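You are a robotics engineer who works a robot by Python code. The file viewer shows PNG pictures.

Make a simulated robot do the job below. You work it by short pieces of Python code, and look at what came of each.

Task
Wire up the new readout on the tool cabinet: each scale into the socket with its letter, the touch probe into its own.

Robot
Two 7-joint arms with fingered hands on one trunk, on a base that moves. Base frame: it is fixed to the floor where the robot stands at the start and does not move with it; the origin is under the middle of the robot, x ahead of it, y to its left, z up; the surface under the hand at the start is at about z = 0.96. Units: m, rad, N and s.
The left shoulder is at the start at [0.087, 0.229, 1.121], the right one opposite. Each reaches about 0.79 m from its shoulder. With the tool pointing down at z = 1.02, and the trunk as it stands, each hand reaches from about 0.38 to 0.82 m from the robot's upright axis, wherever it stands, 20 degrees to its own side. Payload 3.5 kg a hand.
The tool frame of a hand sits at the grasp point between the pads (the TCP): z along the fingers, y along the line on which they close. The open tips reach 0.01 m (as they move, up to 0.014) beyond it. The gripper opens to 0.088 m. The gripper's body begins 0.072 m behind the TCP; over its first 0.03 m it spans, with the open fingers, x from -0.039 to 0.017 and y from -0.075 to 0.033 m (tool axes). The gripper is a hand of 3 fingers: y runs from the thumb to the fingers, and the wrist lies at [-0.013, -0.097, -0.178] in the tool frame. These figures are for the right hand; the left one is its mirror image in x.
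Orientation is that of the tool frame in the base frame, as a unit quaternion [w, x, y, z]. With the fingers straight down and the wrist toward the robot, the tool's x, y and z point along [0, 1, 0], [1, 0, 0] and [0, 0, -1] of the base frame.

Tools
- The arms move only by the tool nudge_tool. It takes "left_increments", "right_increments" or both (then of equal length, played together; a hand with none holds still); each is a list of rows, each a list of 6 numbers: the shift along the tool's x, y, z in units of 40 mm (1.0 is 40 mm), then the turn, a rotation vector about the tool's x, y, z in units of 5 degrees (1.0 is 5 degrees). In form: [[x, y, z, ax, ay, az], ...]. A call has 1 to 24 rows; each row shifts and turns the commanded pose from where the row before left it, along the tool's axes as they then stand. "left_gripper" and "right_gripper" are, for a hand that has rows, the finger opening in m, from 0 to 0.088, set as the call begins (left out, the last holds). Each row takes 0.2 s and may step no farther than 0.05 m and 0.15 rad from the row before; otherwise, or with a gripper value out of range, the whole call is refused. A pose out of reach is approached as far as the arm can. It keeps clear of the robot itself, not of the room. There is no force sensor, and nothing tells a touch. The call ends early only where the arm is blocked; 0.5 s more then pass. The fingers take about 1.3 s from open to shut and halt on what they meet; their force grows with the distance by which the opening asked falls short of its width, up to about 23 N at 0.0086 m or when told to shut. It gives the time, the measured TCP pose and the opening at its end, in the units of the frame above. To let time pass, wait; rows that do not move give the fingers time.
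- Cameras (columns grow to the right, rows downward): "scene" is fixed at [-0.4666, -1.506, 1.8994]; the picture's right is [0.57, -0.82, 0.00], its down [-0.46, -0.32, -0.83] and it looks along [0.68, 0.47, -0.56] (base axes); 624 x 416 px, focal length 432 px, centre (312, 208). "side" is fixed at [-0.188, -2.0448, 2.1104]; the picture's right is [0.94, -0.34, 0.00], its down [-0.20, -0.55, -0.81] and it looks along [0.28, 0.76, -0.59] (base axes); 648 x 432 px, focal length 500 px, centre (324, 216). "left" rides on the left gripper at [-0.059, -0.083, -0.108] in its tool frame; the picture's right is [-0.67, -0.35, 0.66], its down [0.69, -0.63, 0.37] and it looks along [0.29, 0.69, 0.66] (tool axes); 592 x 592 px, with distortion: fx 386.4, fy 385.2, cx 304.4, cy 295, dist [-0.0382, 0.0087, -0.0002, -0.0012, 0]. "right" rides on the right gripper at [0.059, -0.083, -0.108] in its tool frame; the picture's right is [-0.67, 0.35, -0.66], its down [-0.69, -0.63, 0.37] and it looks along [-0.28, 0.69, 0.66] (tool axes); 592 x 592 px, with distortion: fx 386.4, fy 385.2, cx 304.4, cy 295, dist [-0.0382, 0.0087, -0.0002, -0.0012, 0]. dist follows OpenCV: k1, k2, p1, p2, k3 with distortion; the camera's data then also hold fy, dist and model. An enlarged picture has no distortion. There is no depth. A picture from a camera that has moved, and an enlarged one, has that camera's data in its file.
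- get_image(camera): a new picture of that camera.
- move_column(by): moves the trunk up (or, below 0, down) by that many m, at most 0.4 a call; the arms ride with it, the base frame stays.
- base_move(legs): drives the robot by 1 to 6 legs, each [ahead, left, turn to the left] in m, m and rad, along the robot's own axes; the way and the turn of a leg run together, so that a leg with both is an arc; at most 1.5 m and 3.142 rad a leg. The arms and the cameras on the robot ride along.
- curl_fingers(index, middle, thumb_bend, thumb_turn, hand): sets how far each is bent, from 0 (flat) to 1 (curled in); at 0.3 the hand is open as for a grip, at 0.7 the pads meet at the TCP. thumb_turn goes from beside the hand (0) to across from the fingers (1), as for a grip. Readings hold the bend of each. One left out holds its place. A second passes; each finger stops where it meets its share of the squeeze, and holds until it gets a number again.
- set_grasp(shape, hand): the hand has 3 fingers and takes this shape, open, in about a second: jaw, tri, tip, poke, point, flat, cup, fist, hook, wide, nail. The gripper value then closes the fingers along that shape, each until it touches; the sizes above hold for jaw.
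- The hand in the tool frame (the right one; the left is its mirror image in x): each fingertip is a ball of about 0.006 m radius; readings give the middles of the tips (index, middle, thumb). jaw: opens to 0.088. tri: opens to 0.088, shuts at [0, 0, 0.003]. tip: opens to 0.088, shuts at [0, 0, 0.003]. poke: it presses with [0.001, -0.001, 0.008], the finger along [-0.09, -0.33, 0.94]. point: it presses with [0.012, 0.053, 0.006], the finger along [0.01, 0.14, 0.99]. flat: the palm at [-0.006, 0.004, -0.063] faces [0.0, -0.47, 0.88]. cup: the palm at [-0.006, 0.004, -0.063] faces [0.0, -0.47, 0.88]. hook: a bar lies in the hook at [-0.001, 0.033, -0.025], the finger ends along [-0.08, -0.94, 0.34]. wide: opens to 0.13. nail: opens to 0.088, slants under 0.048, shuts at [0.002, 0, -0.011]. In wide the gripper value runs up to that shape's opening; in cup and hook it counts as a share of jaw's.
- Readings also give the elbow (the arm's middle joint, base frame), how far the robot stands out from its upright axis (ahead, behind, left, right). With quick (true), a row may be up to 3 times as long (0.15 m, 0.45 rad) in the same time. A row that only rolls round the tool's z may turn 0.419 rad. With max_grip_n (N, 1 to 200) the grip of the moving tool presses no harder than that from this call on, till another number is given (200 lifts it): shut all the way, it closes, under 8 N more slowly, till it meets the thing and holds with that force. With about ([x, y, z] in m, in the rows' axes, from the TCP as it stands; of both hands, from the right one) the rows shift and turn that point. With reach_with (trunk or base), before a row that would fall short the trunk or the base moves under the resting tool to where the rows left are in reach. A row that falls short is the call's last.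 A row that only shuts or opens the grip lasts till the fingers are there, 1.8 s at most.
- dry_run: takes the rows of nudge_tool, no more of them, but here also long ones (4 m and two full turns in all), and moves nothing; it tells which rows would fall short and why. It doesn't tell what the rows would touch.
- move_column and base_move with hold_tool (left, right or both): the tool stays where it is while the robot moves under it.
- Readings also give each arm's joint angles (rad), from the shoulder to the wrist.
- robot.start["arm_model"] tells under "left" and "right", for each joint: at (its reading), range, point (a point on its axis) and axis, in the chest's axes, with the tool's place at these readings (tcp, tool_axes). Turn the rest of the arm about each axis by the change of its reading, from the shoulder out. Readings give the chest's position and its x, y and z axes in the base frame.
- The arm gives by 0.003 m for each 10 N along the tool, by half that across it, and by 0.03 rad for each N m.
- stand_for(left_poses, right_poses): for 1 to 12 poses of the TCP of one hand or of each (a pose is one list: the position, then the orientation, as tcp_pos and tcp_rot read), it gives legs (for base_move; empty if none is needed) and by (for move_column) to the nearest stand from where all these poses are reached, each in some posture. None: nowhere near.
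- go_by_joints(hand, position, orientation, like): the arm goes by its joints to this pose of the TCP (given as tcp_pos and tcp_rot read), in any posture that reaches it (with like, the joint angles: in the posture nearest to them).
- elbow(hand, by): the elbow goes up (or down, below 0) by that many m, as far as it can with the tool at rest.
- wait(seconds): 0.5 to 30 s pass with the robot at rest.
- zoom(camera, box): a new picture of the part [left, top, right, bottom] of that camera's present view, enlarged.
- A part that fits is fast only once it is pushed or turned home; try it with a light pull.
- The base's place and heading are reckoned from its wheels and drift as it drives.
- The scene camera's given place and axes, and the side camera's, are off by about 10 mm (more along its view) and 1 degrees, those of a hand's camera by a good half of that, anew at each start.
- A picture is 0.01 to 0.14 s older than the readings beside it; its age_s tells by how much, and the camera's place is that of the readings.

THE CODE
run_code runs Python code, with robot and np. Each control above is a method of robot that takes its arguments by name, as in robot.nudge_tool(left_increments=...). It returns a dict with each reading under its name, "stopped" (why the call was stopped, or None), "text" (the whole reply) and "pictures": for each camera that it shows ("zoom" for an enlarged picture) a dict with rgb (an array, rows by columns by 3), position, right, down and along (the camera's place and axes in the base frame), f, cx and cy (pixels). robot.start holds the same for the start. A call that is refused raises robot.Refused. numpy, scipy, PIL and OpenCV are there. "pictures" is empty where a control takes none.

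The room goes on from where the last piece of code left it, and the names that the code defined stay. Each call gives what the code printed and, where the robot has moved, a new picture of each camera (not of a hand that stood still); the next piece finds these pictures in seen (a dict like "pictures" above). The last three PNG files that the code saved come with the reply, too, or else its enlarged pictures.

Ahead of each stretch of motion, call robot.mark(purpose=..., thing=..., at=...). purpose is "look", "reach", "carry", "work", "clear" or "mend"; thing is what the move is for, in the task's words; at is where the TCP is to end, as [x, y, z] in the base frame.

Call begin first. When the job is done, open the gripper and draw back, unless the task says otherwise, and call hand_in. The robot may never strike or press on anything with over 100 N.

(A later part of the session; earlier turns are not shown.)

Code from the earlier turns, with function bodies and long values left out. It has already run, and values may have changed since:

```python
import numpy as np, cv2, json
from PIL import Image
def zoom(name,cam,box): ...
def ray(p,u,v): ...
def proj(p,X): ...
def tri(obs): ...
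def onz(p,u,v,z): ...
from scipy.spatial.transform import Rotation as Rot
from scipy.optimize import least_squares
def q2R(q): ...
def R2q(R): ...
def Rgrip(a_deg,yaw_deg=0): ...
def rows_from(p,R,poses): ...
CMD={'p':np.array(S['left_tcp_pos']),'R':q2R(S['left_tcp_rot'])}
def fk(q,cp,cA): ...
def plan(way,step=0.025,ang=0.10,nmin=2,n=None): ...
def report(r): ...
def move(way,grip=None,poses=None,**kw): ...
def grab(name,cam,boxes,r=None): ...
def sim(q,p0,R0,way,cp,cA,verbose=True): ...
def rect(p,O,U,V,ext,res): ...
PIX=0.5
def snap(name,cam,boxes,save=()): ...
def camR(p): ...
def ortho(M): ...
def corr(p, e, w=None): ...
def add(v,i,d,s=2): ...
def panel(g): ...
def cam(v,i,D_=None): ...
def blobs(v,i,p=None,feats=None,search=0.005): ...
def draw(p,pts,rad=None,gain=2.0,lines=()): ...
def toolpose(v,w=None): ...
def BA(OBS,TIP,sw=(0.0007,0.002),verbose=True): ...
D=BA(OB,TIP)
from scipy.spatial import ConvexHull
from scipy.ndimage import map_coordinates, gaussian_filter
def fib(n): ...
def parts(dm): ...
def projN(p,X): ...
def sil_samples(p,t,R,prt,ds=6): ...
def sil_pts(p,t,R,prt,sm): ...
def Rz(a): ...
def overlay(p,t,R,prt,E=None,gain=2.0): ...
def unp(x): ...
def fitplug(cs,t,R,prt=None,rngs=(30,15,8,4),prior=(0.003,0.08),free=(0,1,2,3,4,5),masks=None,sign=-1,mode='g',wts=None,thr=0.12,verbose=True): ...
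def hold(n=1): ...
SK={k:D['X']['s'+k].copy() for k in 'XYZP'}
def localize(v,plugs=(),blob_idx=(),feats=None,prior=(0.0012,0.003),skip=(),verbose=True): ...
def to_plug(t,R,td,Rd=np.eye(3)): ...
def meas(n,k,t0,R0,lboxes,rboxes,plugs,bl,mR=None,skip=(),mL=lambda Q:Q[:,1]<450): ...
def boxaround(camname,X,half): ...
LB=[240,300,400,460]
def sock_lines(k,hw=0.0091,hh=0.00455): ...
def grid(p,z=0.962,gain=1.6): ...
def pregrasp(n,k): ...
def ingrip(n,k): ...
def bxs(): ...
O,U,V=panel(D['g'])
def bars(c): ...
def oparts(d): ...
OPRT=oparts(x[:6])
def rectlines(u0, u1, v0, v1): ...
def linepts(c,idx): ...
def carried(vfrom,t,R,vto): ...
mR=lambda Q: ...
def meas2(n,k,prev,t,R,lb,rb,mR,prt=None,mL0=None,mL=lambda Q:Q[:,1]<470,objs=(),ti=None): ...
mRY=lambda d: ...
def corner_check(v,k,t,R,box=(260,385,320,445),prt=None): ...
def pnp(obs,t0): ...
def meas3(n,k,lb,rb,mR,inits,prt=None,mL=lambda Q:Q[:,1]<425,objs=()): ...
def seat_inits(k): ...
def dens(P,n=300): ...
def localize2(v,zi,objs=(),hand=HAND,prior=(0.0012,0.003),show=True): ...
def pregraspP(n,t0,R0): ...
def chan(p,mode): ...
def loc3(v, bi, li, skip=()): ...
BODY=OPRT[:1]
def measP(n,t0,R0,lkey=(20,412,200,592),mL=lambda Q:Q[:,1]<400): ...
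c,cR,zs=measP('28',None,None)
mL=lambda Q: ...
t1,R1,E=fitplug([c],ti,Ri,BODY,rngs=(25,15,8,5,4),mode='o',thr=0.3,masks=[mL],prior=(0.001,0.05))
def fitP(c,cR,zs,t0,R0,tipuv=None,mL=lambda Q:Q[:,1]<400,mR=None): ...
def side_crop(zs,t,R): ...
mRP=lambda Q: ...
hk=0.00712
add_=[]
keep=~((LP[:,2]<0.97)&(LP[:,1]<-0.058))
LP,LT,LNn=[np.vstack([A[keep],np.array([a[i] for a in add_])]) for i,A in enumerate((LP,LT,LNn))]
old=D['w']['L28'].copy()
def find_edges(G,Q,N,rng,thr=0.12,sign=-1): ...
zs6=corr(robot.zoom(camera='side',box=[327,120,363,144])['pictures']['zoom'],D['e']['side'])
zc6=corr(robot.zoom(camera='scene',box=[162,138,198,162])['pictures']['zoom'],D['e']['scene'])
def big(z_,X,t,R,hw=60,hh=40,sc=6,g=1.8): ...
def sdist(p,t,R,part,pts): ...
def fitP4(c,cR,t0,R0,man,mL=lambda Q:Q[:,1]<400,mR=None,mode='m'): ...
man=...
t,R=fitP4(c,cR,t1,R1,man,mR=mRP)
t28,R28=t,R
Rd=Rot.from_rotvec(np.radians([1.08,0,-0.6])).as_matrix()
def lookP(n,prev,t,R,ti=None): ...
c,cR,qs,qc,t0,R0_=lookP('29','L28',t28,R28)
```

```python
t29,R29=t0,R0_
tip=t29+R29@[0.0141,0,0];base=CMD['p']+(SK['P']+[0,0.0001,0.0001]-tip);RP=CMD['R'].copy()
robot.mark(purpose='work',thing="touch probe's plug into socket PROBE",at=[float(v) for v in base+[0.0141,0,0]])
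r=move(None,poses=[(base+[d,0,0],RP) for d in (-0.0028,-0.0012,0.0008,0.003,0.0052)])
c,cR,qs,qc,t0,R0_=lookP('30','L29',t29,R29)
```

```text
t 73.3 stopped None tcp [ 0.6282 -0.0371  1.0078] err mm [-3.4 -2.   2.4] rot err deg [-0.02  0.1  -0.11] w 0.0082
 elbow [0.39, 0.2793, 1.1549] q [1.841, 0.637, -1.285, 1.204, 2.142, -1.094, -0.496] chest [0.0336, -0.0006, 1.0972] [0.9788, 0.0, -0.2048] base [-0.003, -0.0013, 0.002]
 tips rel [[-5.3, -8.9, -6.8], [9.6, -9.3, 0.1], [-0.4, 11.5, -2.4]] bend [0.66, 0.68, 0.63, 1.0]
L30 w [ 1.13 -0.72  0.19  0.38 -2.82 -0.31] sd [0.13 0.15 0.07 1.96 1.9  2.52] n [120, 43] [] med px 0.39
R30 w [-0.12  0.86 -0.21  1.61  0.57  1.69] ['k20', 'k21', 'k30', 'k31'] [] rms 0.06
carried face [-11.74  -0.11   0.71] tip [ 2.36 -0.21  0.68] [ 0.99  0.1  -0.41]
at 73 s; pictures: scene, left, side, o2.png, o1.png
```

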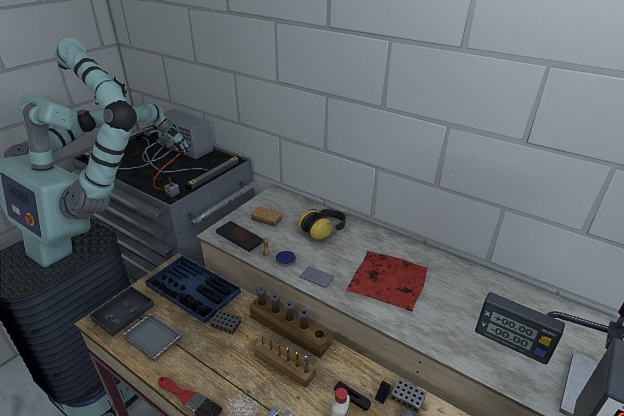

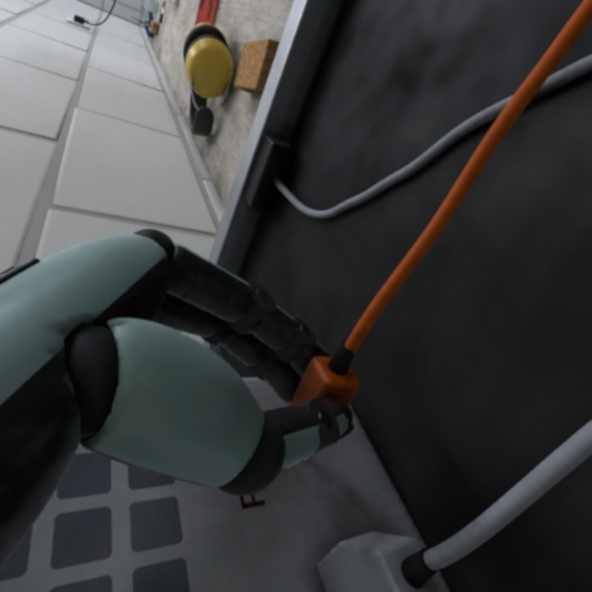

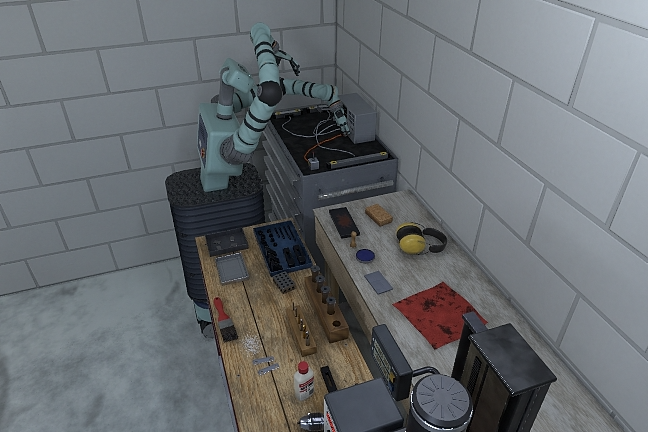

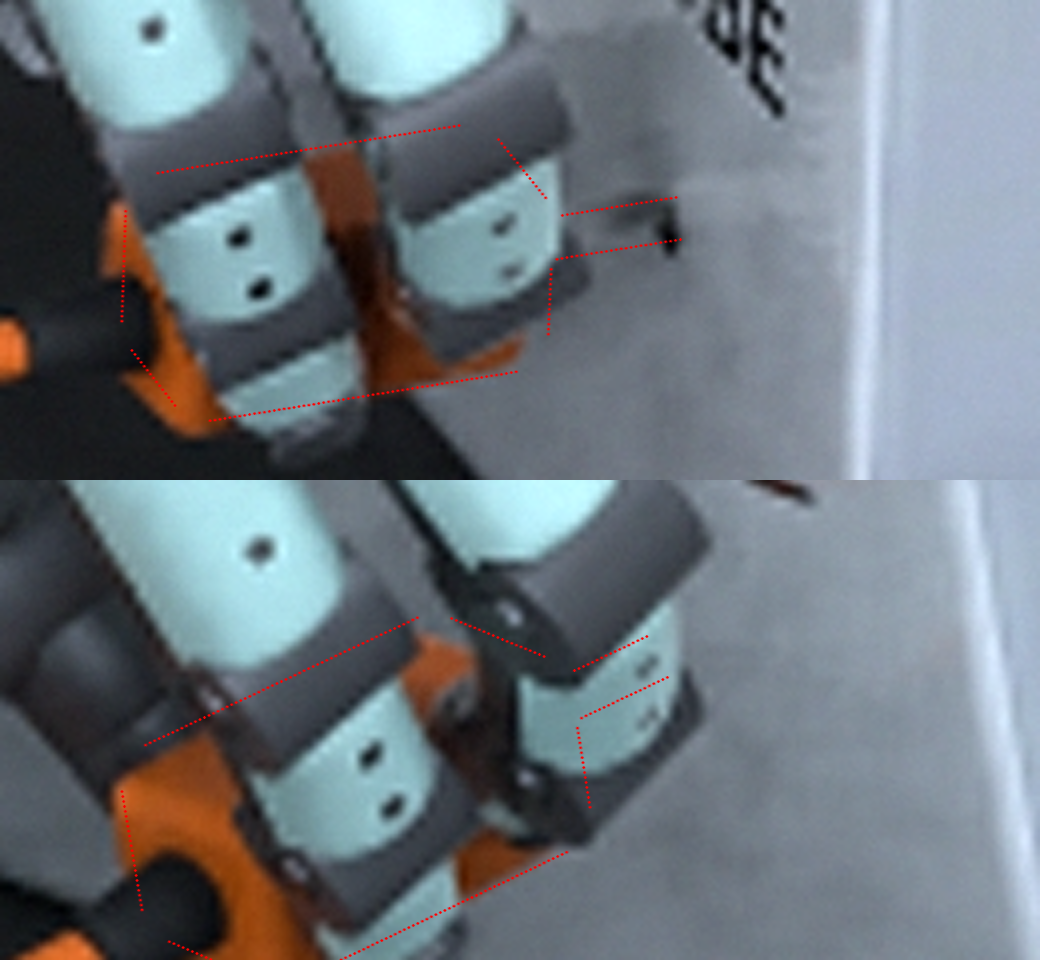

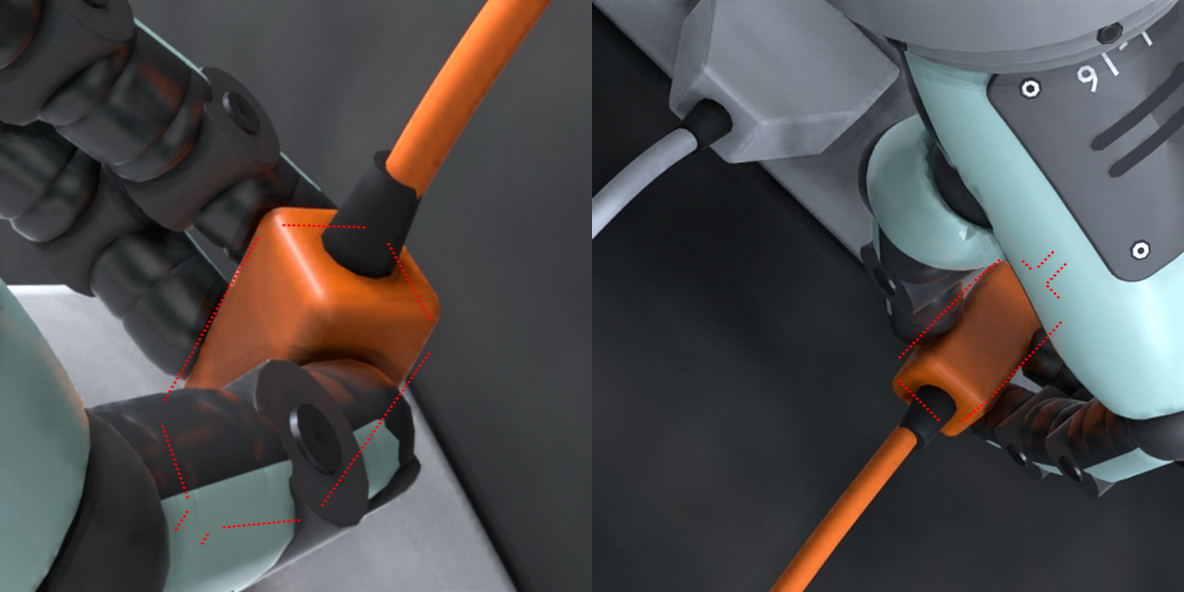

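```python
Image.fromarray(np.vstack([qs['rgb'],qc['rgb']])).save('o3.png')
uv=proj(cR,t0+R0_@[-0.03,0,0])
Ri=Rz(np.radians(4))@R0_;ti=SK['P']+[0.001,0.0005,0.0005]-Ri@[0.0141,0,0]
t1,R1,E=fitplug([c],ti,Ri,BODY,rngs=(15,8,5,4),mode='m',thr=0.2,masks=[lambda Q:Q[:,1]<380],prior=(0.001,0.05))
man=[(qs,0,[(400,395),(470,377),(505,366),(205,434),(335,152),(522,345),(103,255)],0.15),(qc,0,[(425,156),(160,278),(470,412),(520,385),(114,320)],0.15)]
t,R=fitP4(c,cR,t1,R1,man,mL=lambda Q:Q[:,1]<380,mR=mRP)
Image.fromarray(np.vstack([overlay(qs,t,R,OPRT,None,1),overlay(qc,t,R,OPRT,None,1)])).save('o2.png')
```

```text
plug [ 0.6451 -0.0348  1.0022] rot deg [1.31 0.26 5.34] n [57] med 0.21 sd [ 0.19  0.46  0.39 13.96 15.12 17.6 ]
face [-13.49   1.51   0.33] tip [0.53 2.96 0.31] rot [-1.45 -0.01  5.92] [88, 42] man res [ 2.1  0.9 -0.5  0.1 -1.7 -2.1  0.6 -0.6 -0.8 -2.1 -1.5 -0.9] edge rms px 0.74
at 73 s; pictures: o3.png, o1.png, o2.png
```

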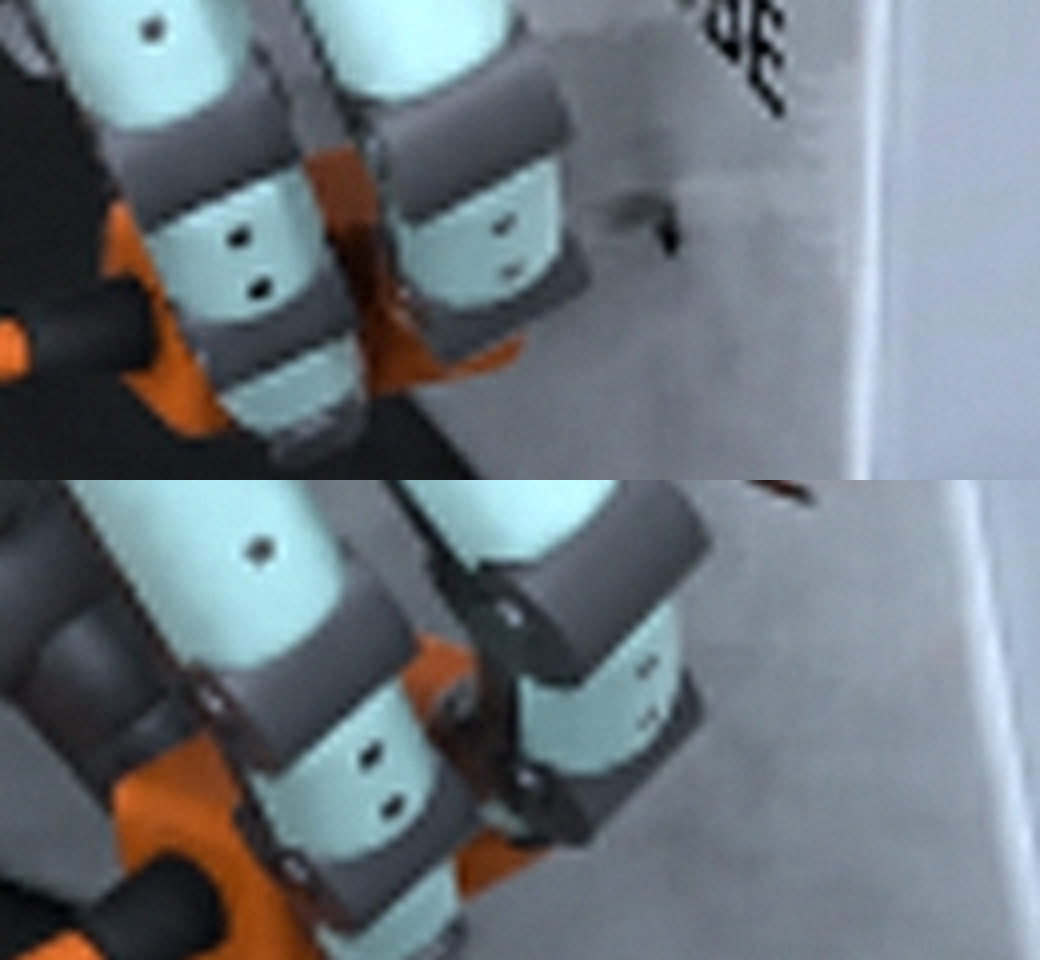

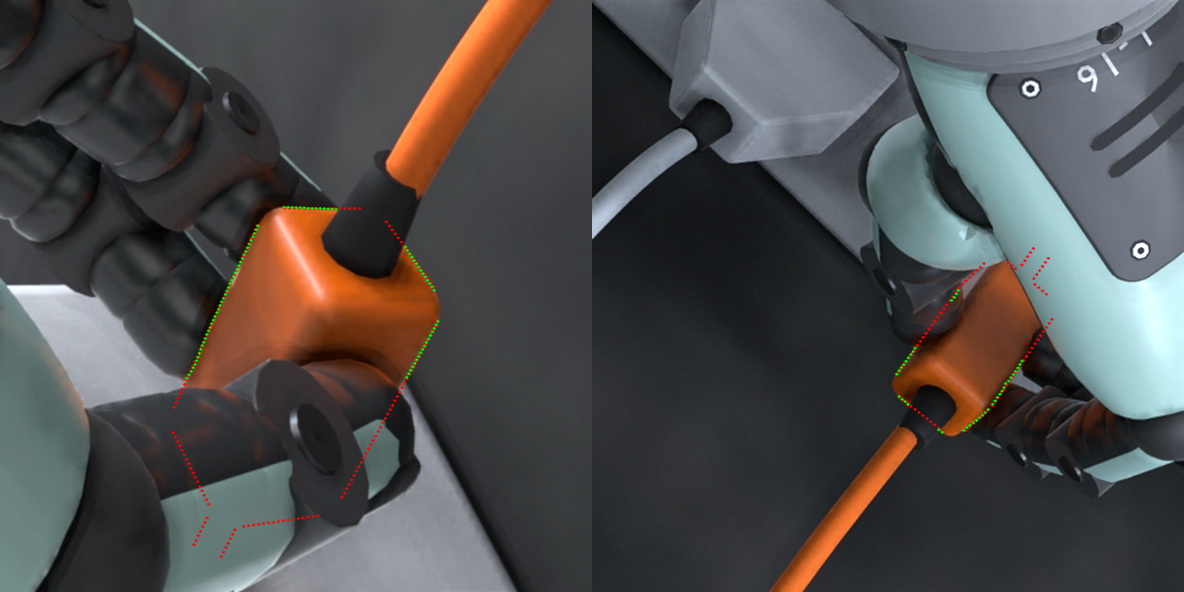

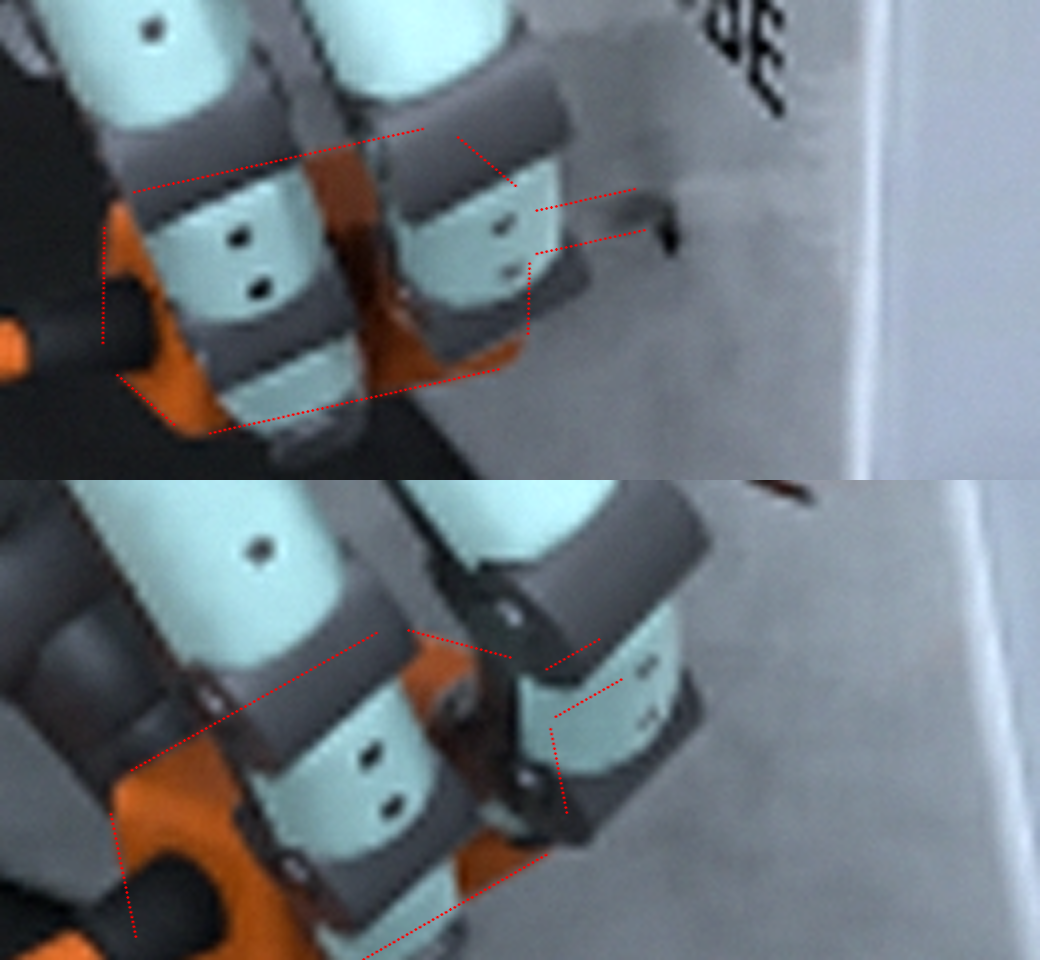

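```python
def topview(p,z=1.0021+0.005):
    im,m,us,vs=rect(p,np.array([0,SK['P'][1],z]),np.array([1.,0,0]),np.array([0,-1.,0]),(0.595,0.66,-0.016,0.016),0.00007)
    im=np.clip((im/255.)**0.6*380,0,255).astype(np.uint8).copy()
    for y in (-0.0075,0,0.0075): j=int((y+0.016)/0.00007);im[j,::6]=(0,255,0)
    return im
Image.fromarray(np.vstack([topview(cam('R29',0),1.0026),topview(cam('R30',0),1.0026)])).save('o1.png')
```

```text
at 73 s; pictures: o1.png
```

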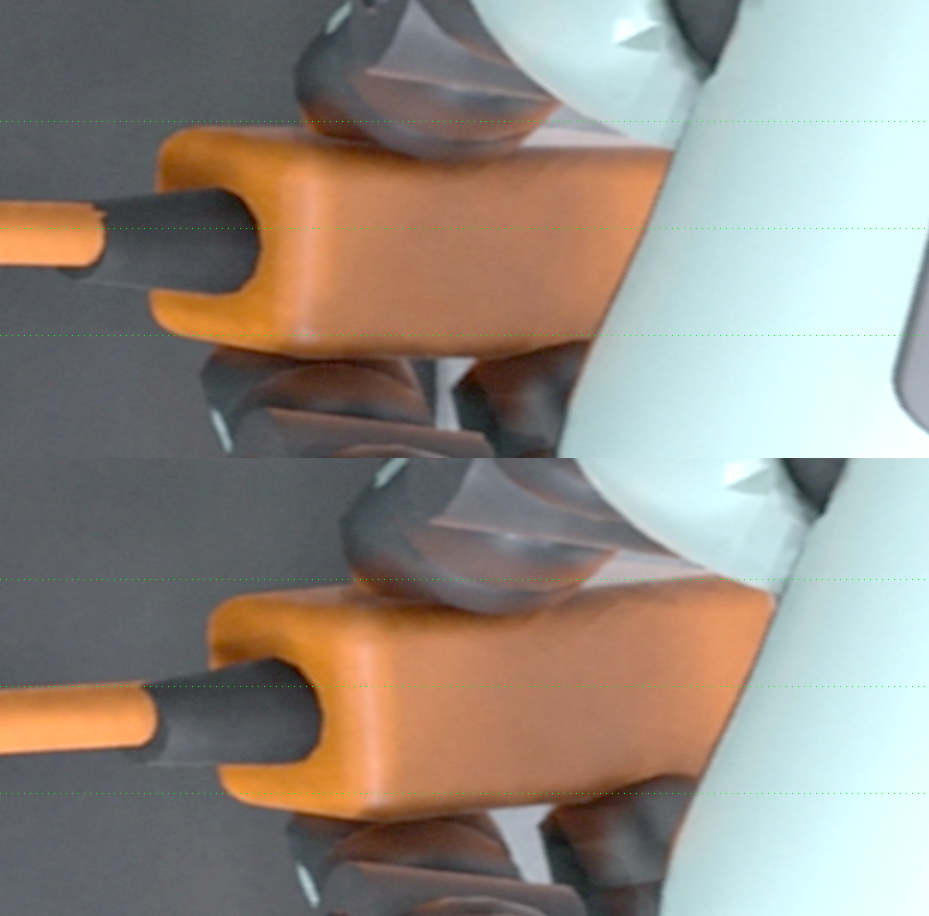

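```python
t30,R30=t,R
robot.mark(purpose='mend',thing="touch probe's plug into socket PROBE",at=[float(v) for v in base+[-0.003,0,0]])
r=move(None,poses=[(base+[d,dy,0],RP) for d,dy in ((0.002,-0.0003),(-0.001,-0.0007),(-0.003,-0.001))])
c,cR,qs,qc,t0,R0_=lookP('31','L29',t29,R29)
Image.fromarray(topview(cR,1.0026)).save('o3.png')
```

```text
t 74.4 stopped None tcp [ 0.6221 -0.0377  1.0072] err mm [-1.3 -1.6  1.8] rot err deg [-0.04  0.1   0.01] w 0.0087
 elbow [0.3875, 0.2867, 1.1619] q [1.862, 0.661, -1.319, 1.255, 2.14, -1.059, -0.471] chest [0.0359, -0.0006, 1.0954] [0.9783, 0.0001, -0.2072] base [-0.0029, -0.0013, 0.002]
 tips rel [[-2.3, -9.0, -5.8], [9.7, -9.3, 0.1], [1.1, 13.1, -1.7]] bend [0.67, 0.68, 0.63, 1.0]
L31 w [-0.18 -0.88  0.61  1.17 -3.57 -1.14] sd [0.13 0.15 0.08 2.   1.99 2.63] n [132, 35] [] med px 0.38
R31 w [-0.06 -0.3   0.25 -0.35 -0.01 -0.35] ['k20', 'k21', 'k30', 'k31'] [] rms 0.2
carried face [-17.26  -0.61   1.27] tip [-3.16 -0.68  1.27] [ 0.99 -0.03 -0.27]
at 74 s; pictures: scene, left, side, o2.png, o1.png, o3.png
```

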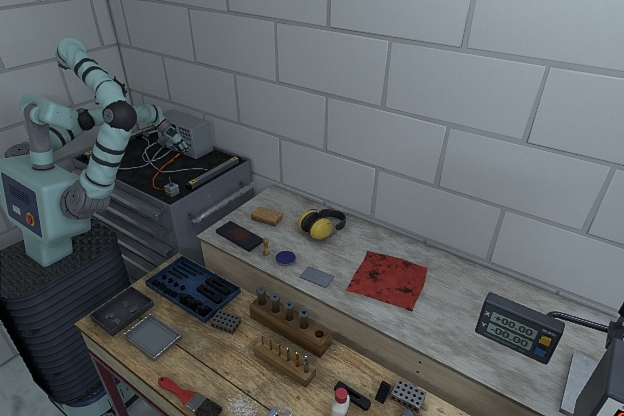

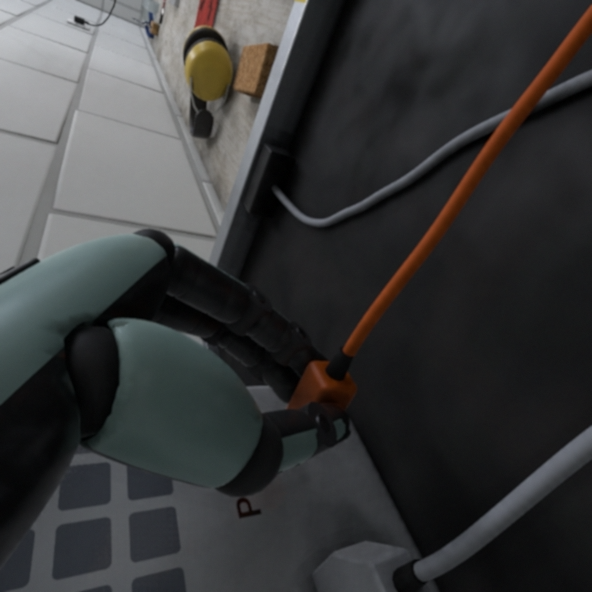

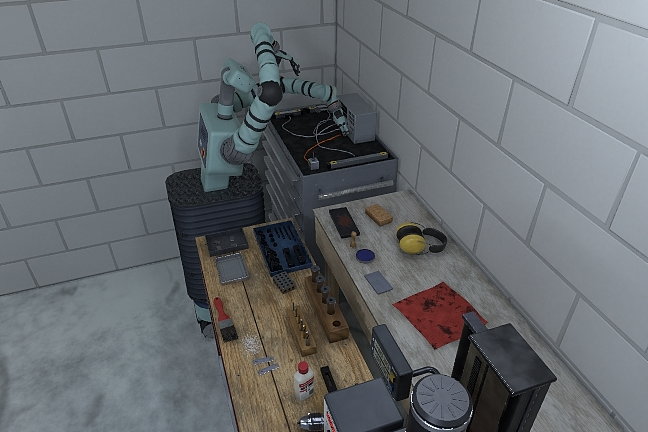

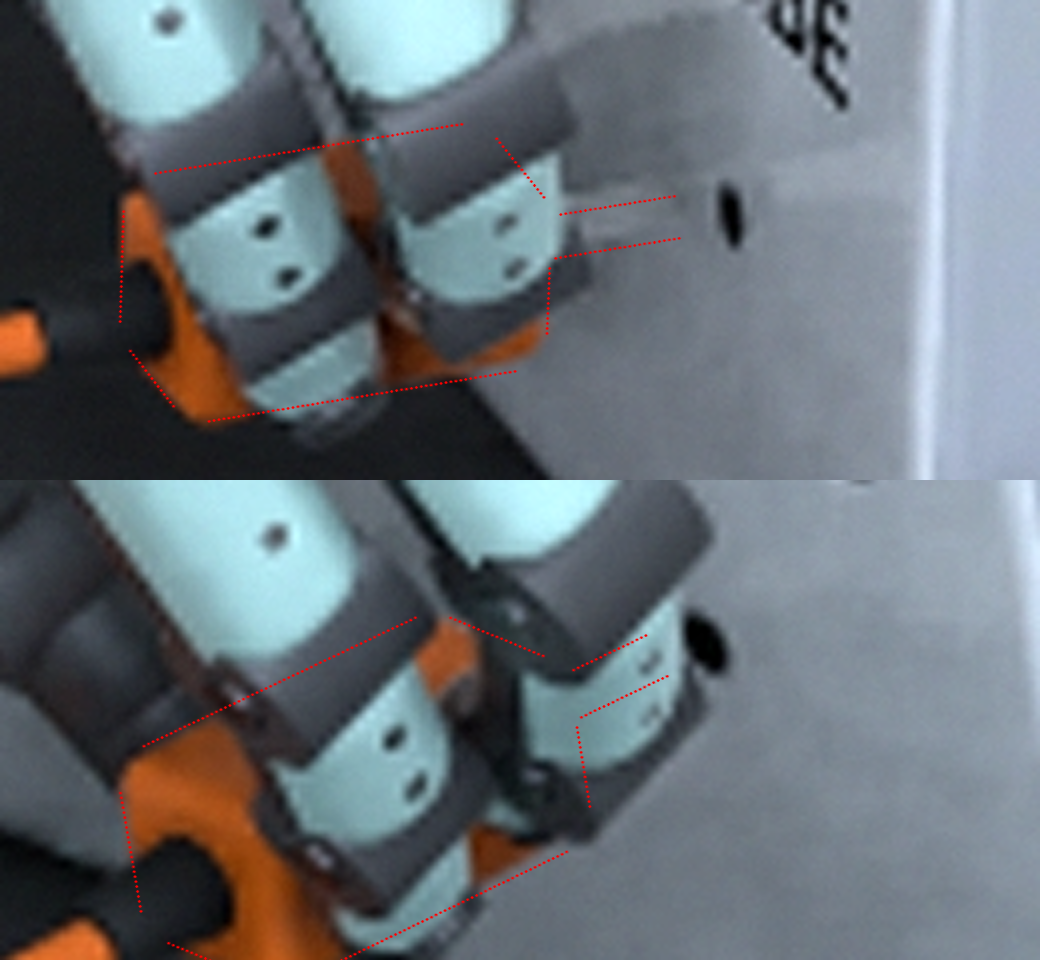

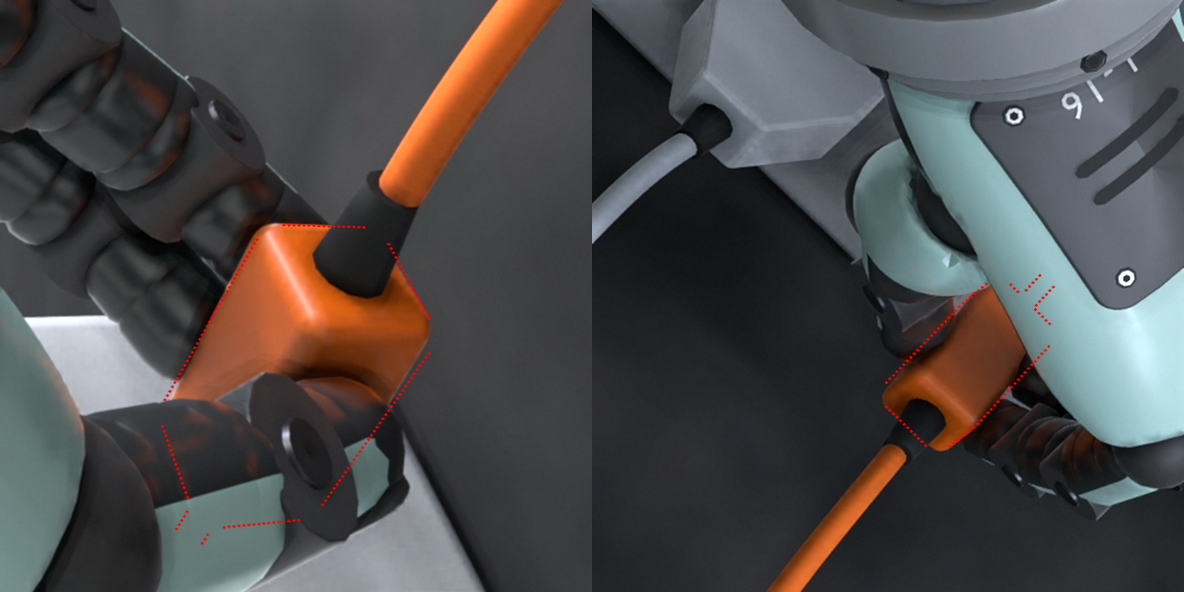

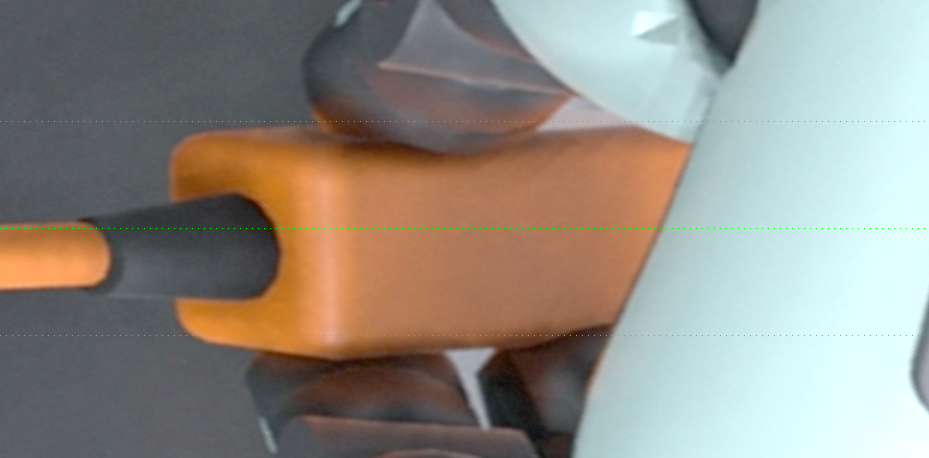

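```python
def tv(p,pts,z=1.0026): return [proj(p,np.array([0.595+a*0.00007,SK['P'][1]-(-0.016+b*0.00007),z])) for a,b in pts]
uv=proj(cR,t0+R0_@[-0.03,0,0])
Ri=Rz(np.radians(4))@R0_;ti=t0+[0,0.001,0]
mLP=lambda Q:Q[:,1]<390
t1,R1,E=fitplug([c],ti,Ri,BODY,rngs=(15,8,5,4),mode='m',thr=0.2,masks=[mLP],prior=(0.001,0.05));print((t1+R1@[0.0141,0,0]-SK['P'])*1000)
man=[(qs,0,[(420,374),(470,367),(520,356),(215,423),(345,140),(545,335),(123,215)],0.15),(qc,0,[(450,137),(170,256),(485,396),(530,372),(120,300)],0.15),(cR,0,tv(cR,[(345,358),(400,353),(485,347),(225,131),(300,127)]),0.1)]
t,R=fitP4(c,cR,t1,R1,man,mL=mLP,mR=mRP)
Image.fromarray(np.vstack([overlay(qs,t,R,OPRT,None,1),overlay(qc,t,R,OPRT,None,1)])).save('o2.png')
```

```text
plug [ 0.6413 -0.0354  1.0034] rot deg [ 0.73 -0.32  3.97] n [55] med 0.15 sd [ 0.19  0.4   0.35 12.82 13.71 15.07]
[-2.8589  1.4165  1.3829]
face [-17.3    0.92   1.67] tip [-3.24  1.91  1.74] rot [-0.98 -0.31  4.02] [82, 40] man res [-1.2  0.5  0.3  2.1 -2.1  0.8 -1.1  0.  -0.4 -0.7 -0.4  0.2  0.5 -0.4
 -0.7  1.  -0.1] edge rms px 0.79
at 74 s; pictures: o1.png, o2.png
```

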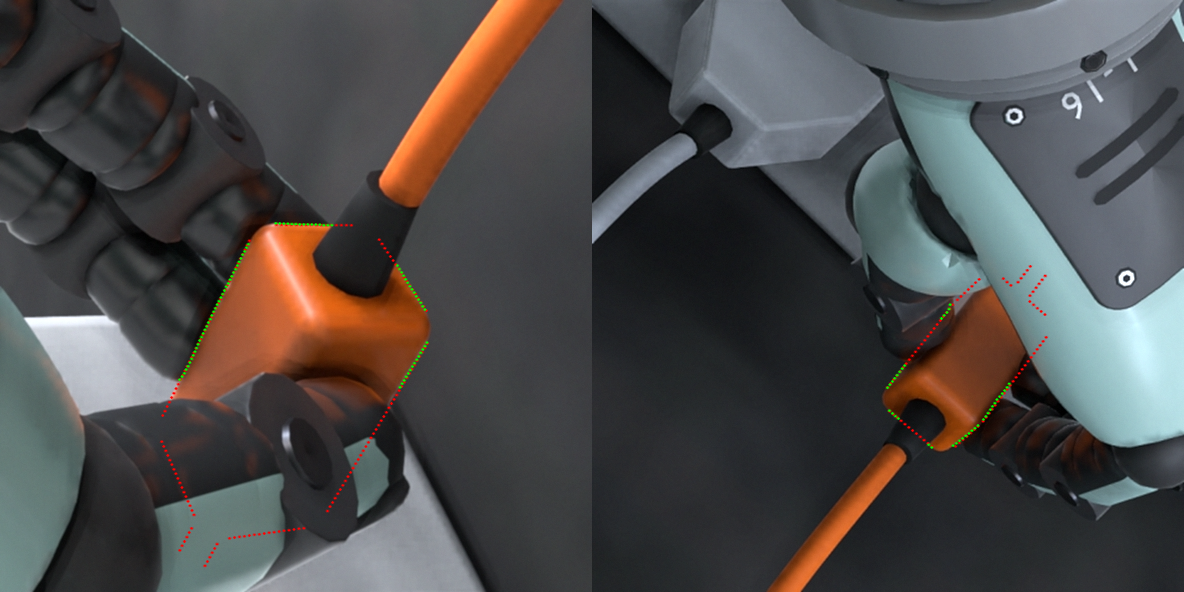

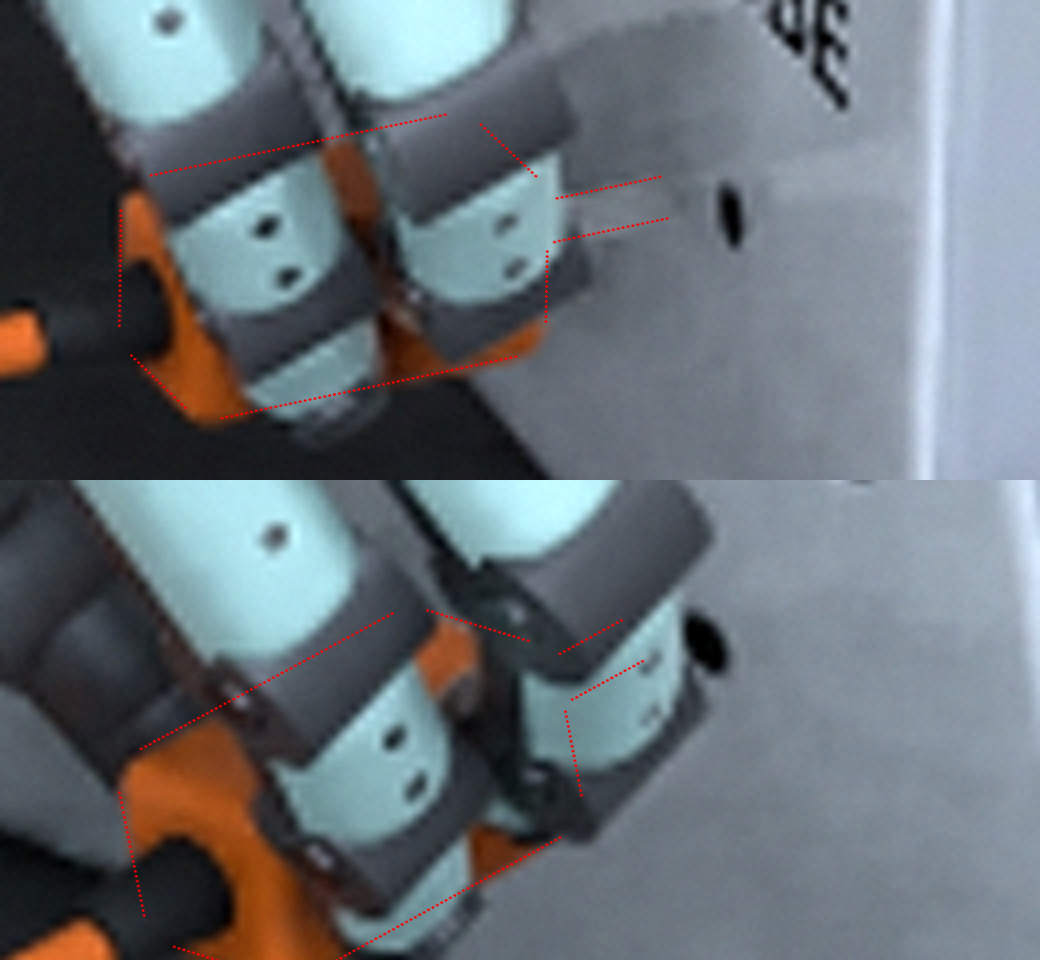

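```python
t31,R31=t+[0,-0.0001,-0.0001],R
Rd=Rot.from_rotvec(np.radians([-0.98,0,-0.8])).as_matrix()
r=move([to_plug(t31,R31,SK['P']+[-0.0019,0,0.0001]-Rd@[0.0141,0,0],Rd)],n=3)
c,cR,qs,qc,t0,R0_=lookP('32','L31',t31,R31)
Image.fromarray(topview(cR,1.0022)).save('o3.png')
```

```text
t 75.3 stopped None tcp [ 0.6247 -0.0356  1.0064] err mm [ 0.  -0.4  2.4] rot err deg [ 0.05  0.16 -0.06] w 0.0088
 elbow [0.3883, 0.279, 1.1536] q [1.834, 0.642, -1.267, 1.194, 2.218, -1.131, -0.602] chest [0.0361, -0.0005, 1.0953] [0.9783, 0.0, -0.2074] base [-0.0029, -0.0013, 0.002]
 tips rel [[-3.1, -8.8, -5.8], [8.8, -10.0, 0.0], [2.2, 13.0, -1.7]] bend [0.67, 0.68, 0.63, 1.0]
L32 w [-0.05  0.98 -0.72 -0.51 -1.13  0.97] sd [0.12 0.16 0.07 1.95 1.89 2.53] n [131, 36] [] med px 0.37
R32 w [-0.06 -0.36  0.43  0.12  0.31 -0.61] ['k10', 'k20', 'k21', 'k30', 'k31', 'k32'] [] rms 0.25
carried face [-15.39   1.38  -0.44] tip [-1.29  1.15 -0.44] [-0.99  0.04 -0.95]
at 75 s; pictures: scene, left, side, o2.png, o1.png, o3.png
```

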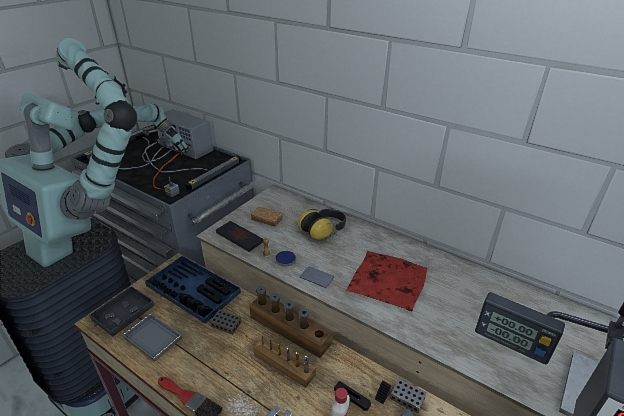

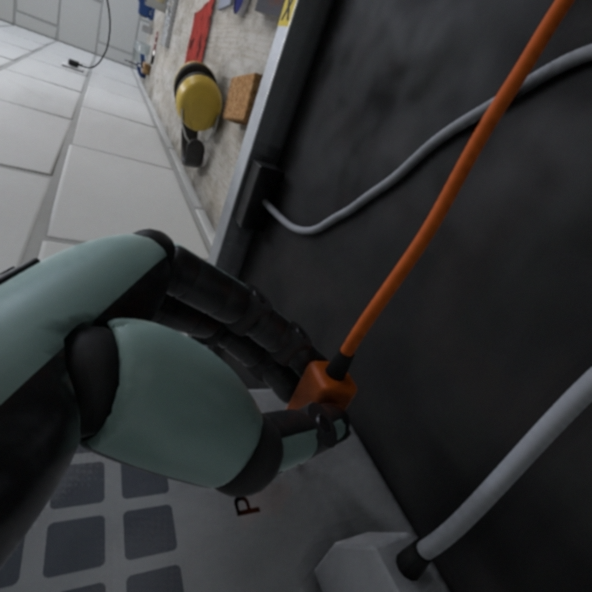

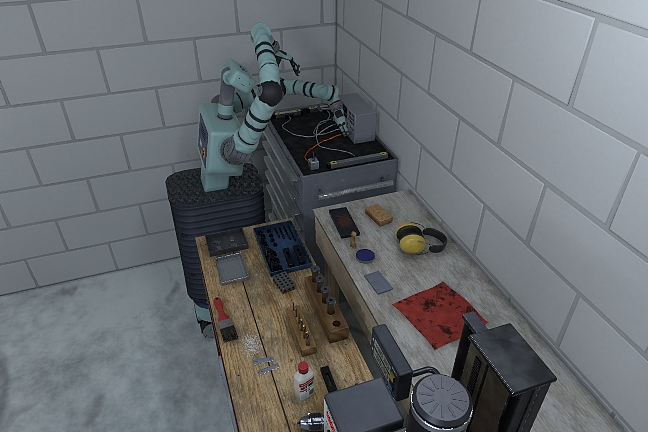

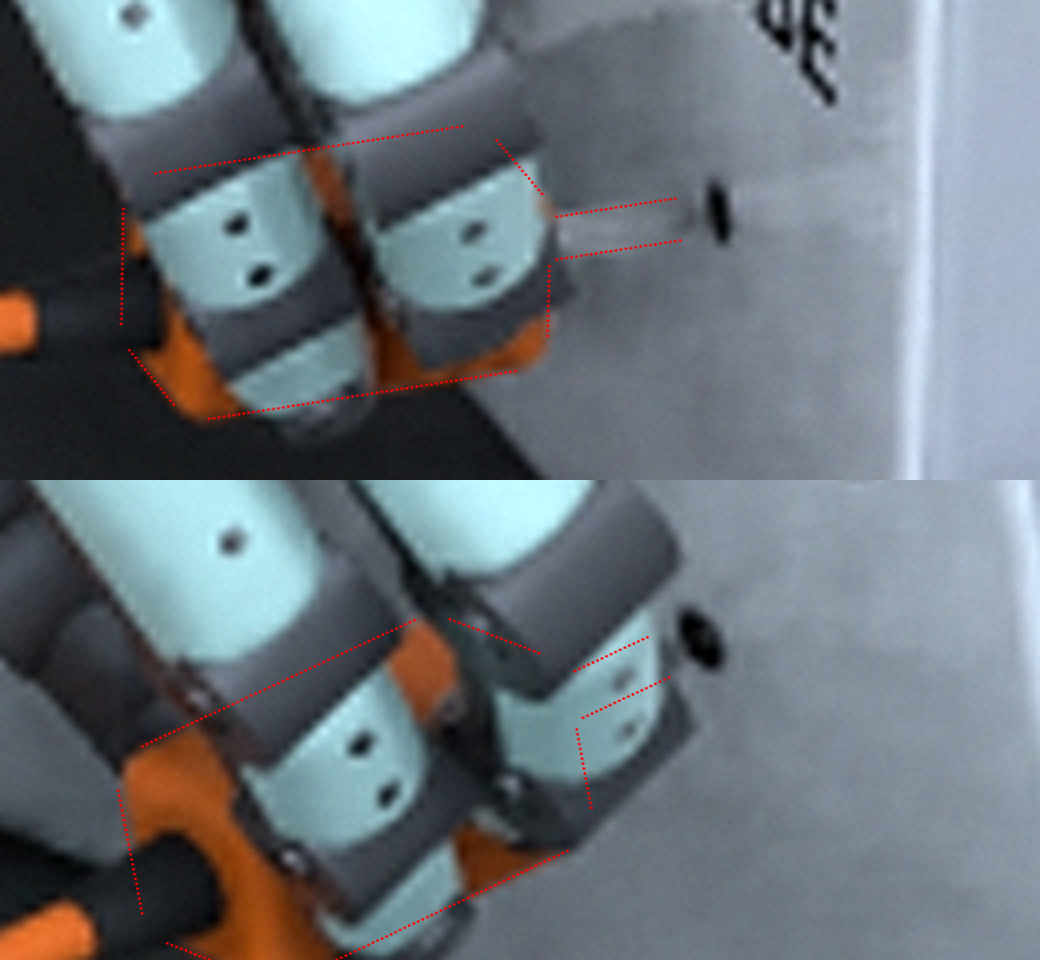

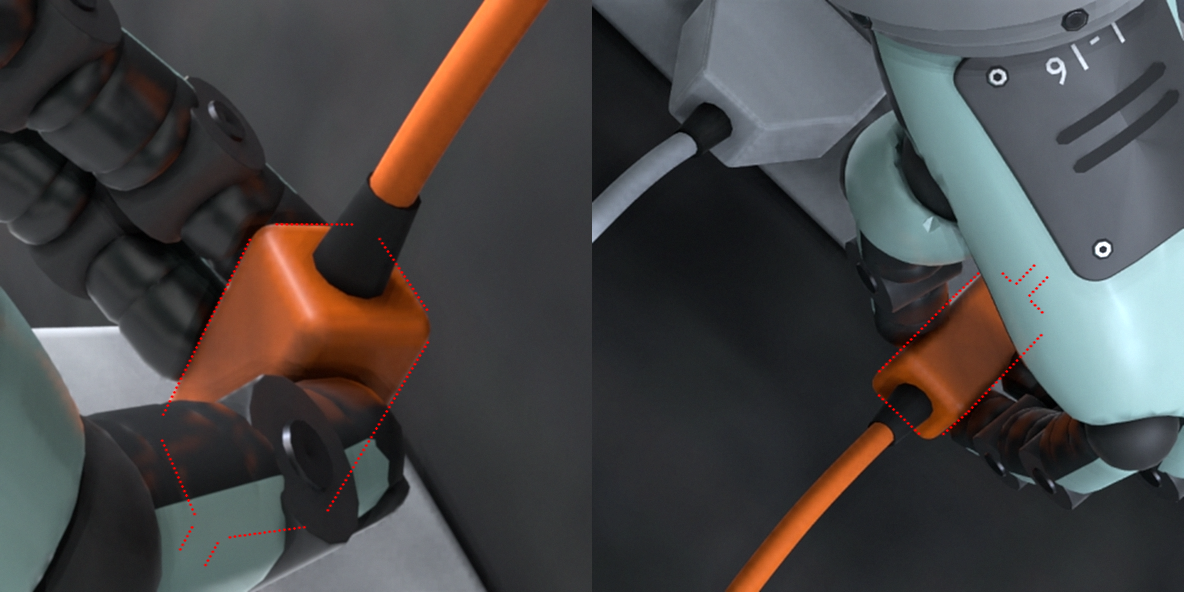

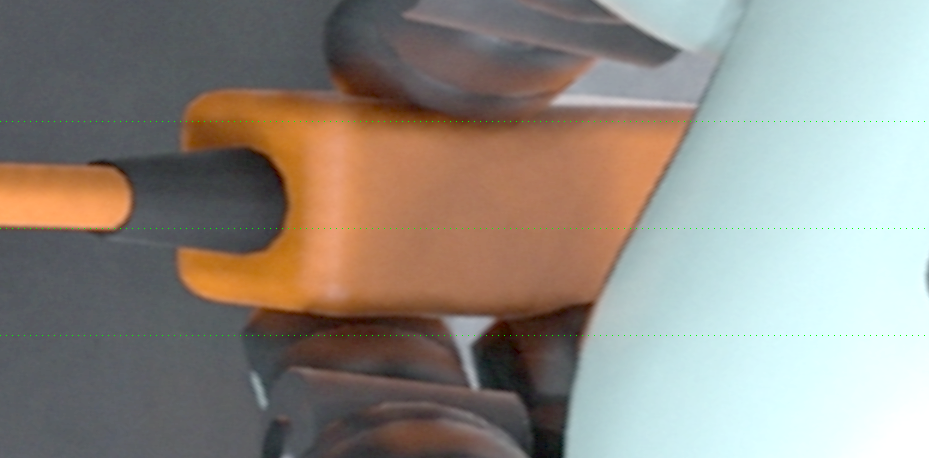

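```python
t32,R32=t0,R0_;RP=CMD['R'].copy()
r=move([(CMD['p']+[0.0006,-0.0011,0.00045],RP)],n=1)
c,cR,qs,qc,t0,R0_=lookP('33','L32',t32,R32)
Image.fromarray(topview(cR,1.0022)).save('o3.png')
```

```text
t 75.7 stopped None tcp [ 0.6251 -0.0363  1.0056] err mm [-0.2  0.   1.2] rot err deg [ 0.05  0.04 -0.05] w 0.0079
 elbow [0.3901, 0.2797, 1.1528] q [1.834, 0.637, -1.267, 1.189, 2.218, -1.133, -0.602] chest [0.0361, -0.0005, 1.0954] [0.9783, 0.0, -0.2073] base [-0.0029, -0.0013, 0.002]
 tips rel [[-2.4, -8.5, -5.0], [8.8, -10.0, 0.0], [2.2, 13.0, -1.6]] bend [0.66, 0.68, 0.64, 1.0]
L33 w [ 0.18 -0.53  0.72 -0.92 -2.21  0.07] sd [0.12 0.15 0.07 1.95 1.86 2.51] n [131, 38] [] med px 0.38
R33 w [-0.47 -0.58  0.87  0.98  0.73 -0.16] ['k10', 'k20', 'k21', 'k30', 'k31', 'k32'] [] rms 0.92
carried face [-14.67   0.6    0.04] tip [-0.57  0.36  0.04] [-0.87  0.01 -0.98]
at 76 s; pictures: scene, side, o2.png, o1.png, o3.png
```

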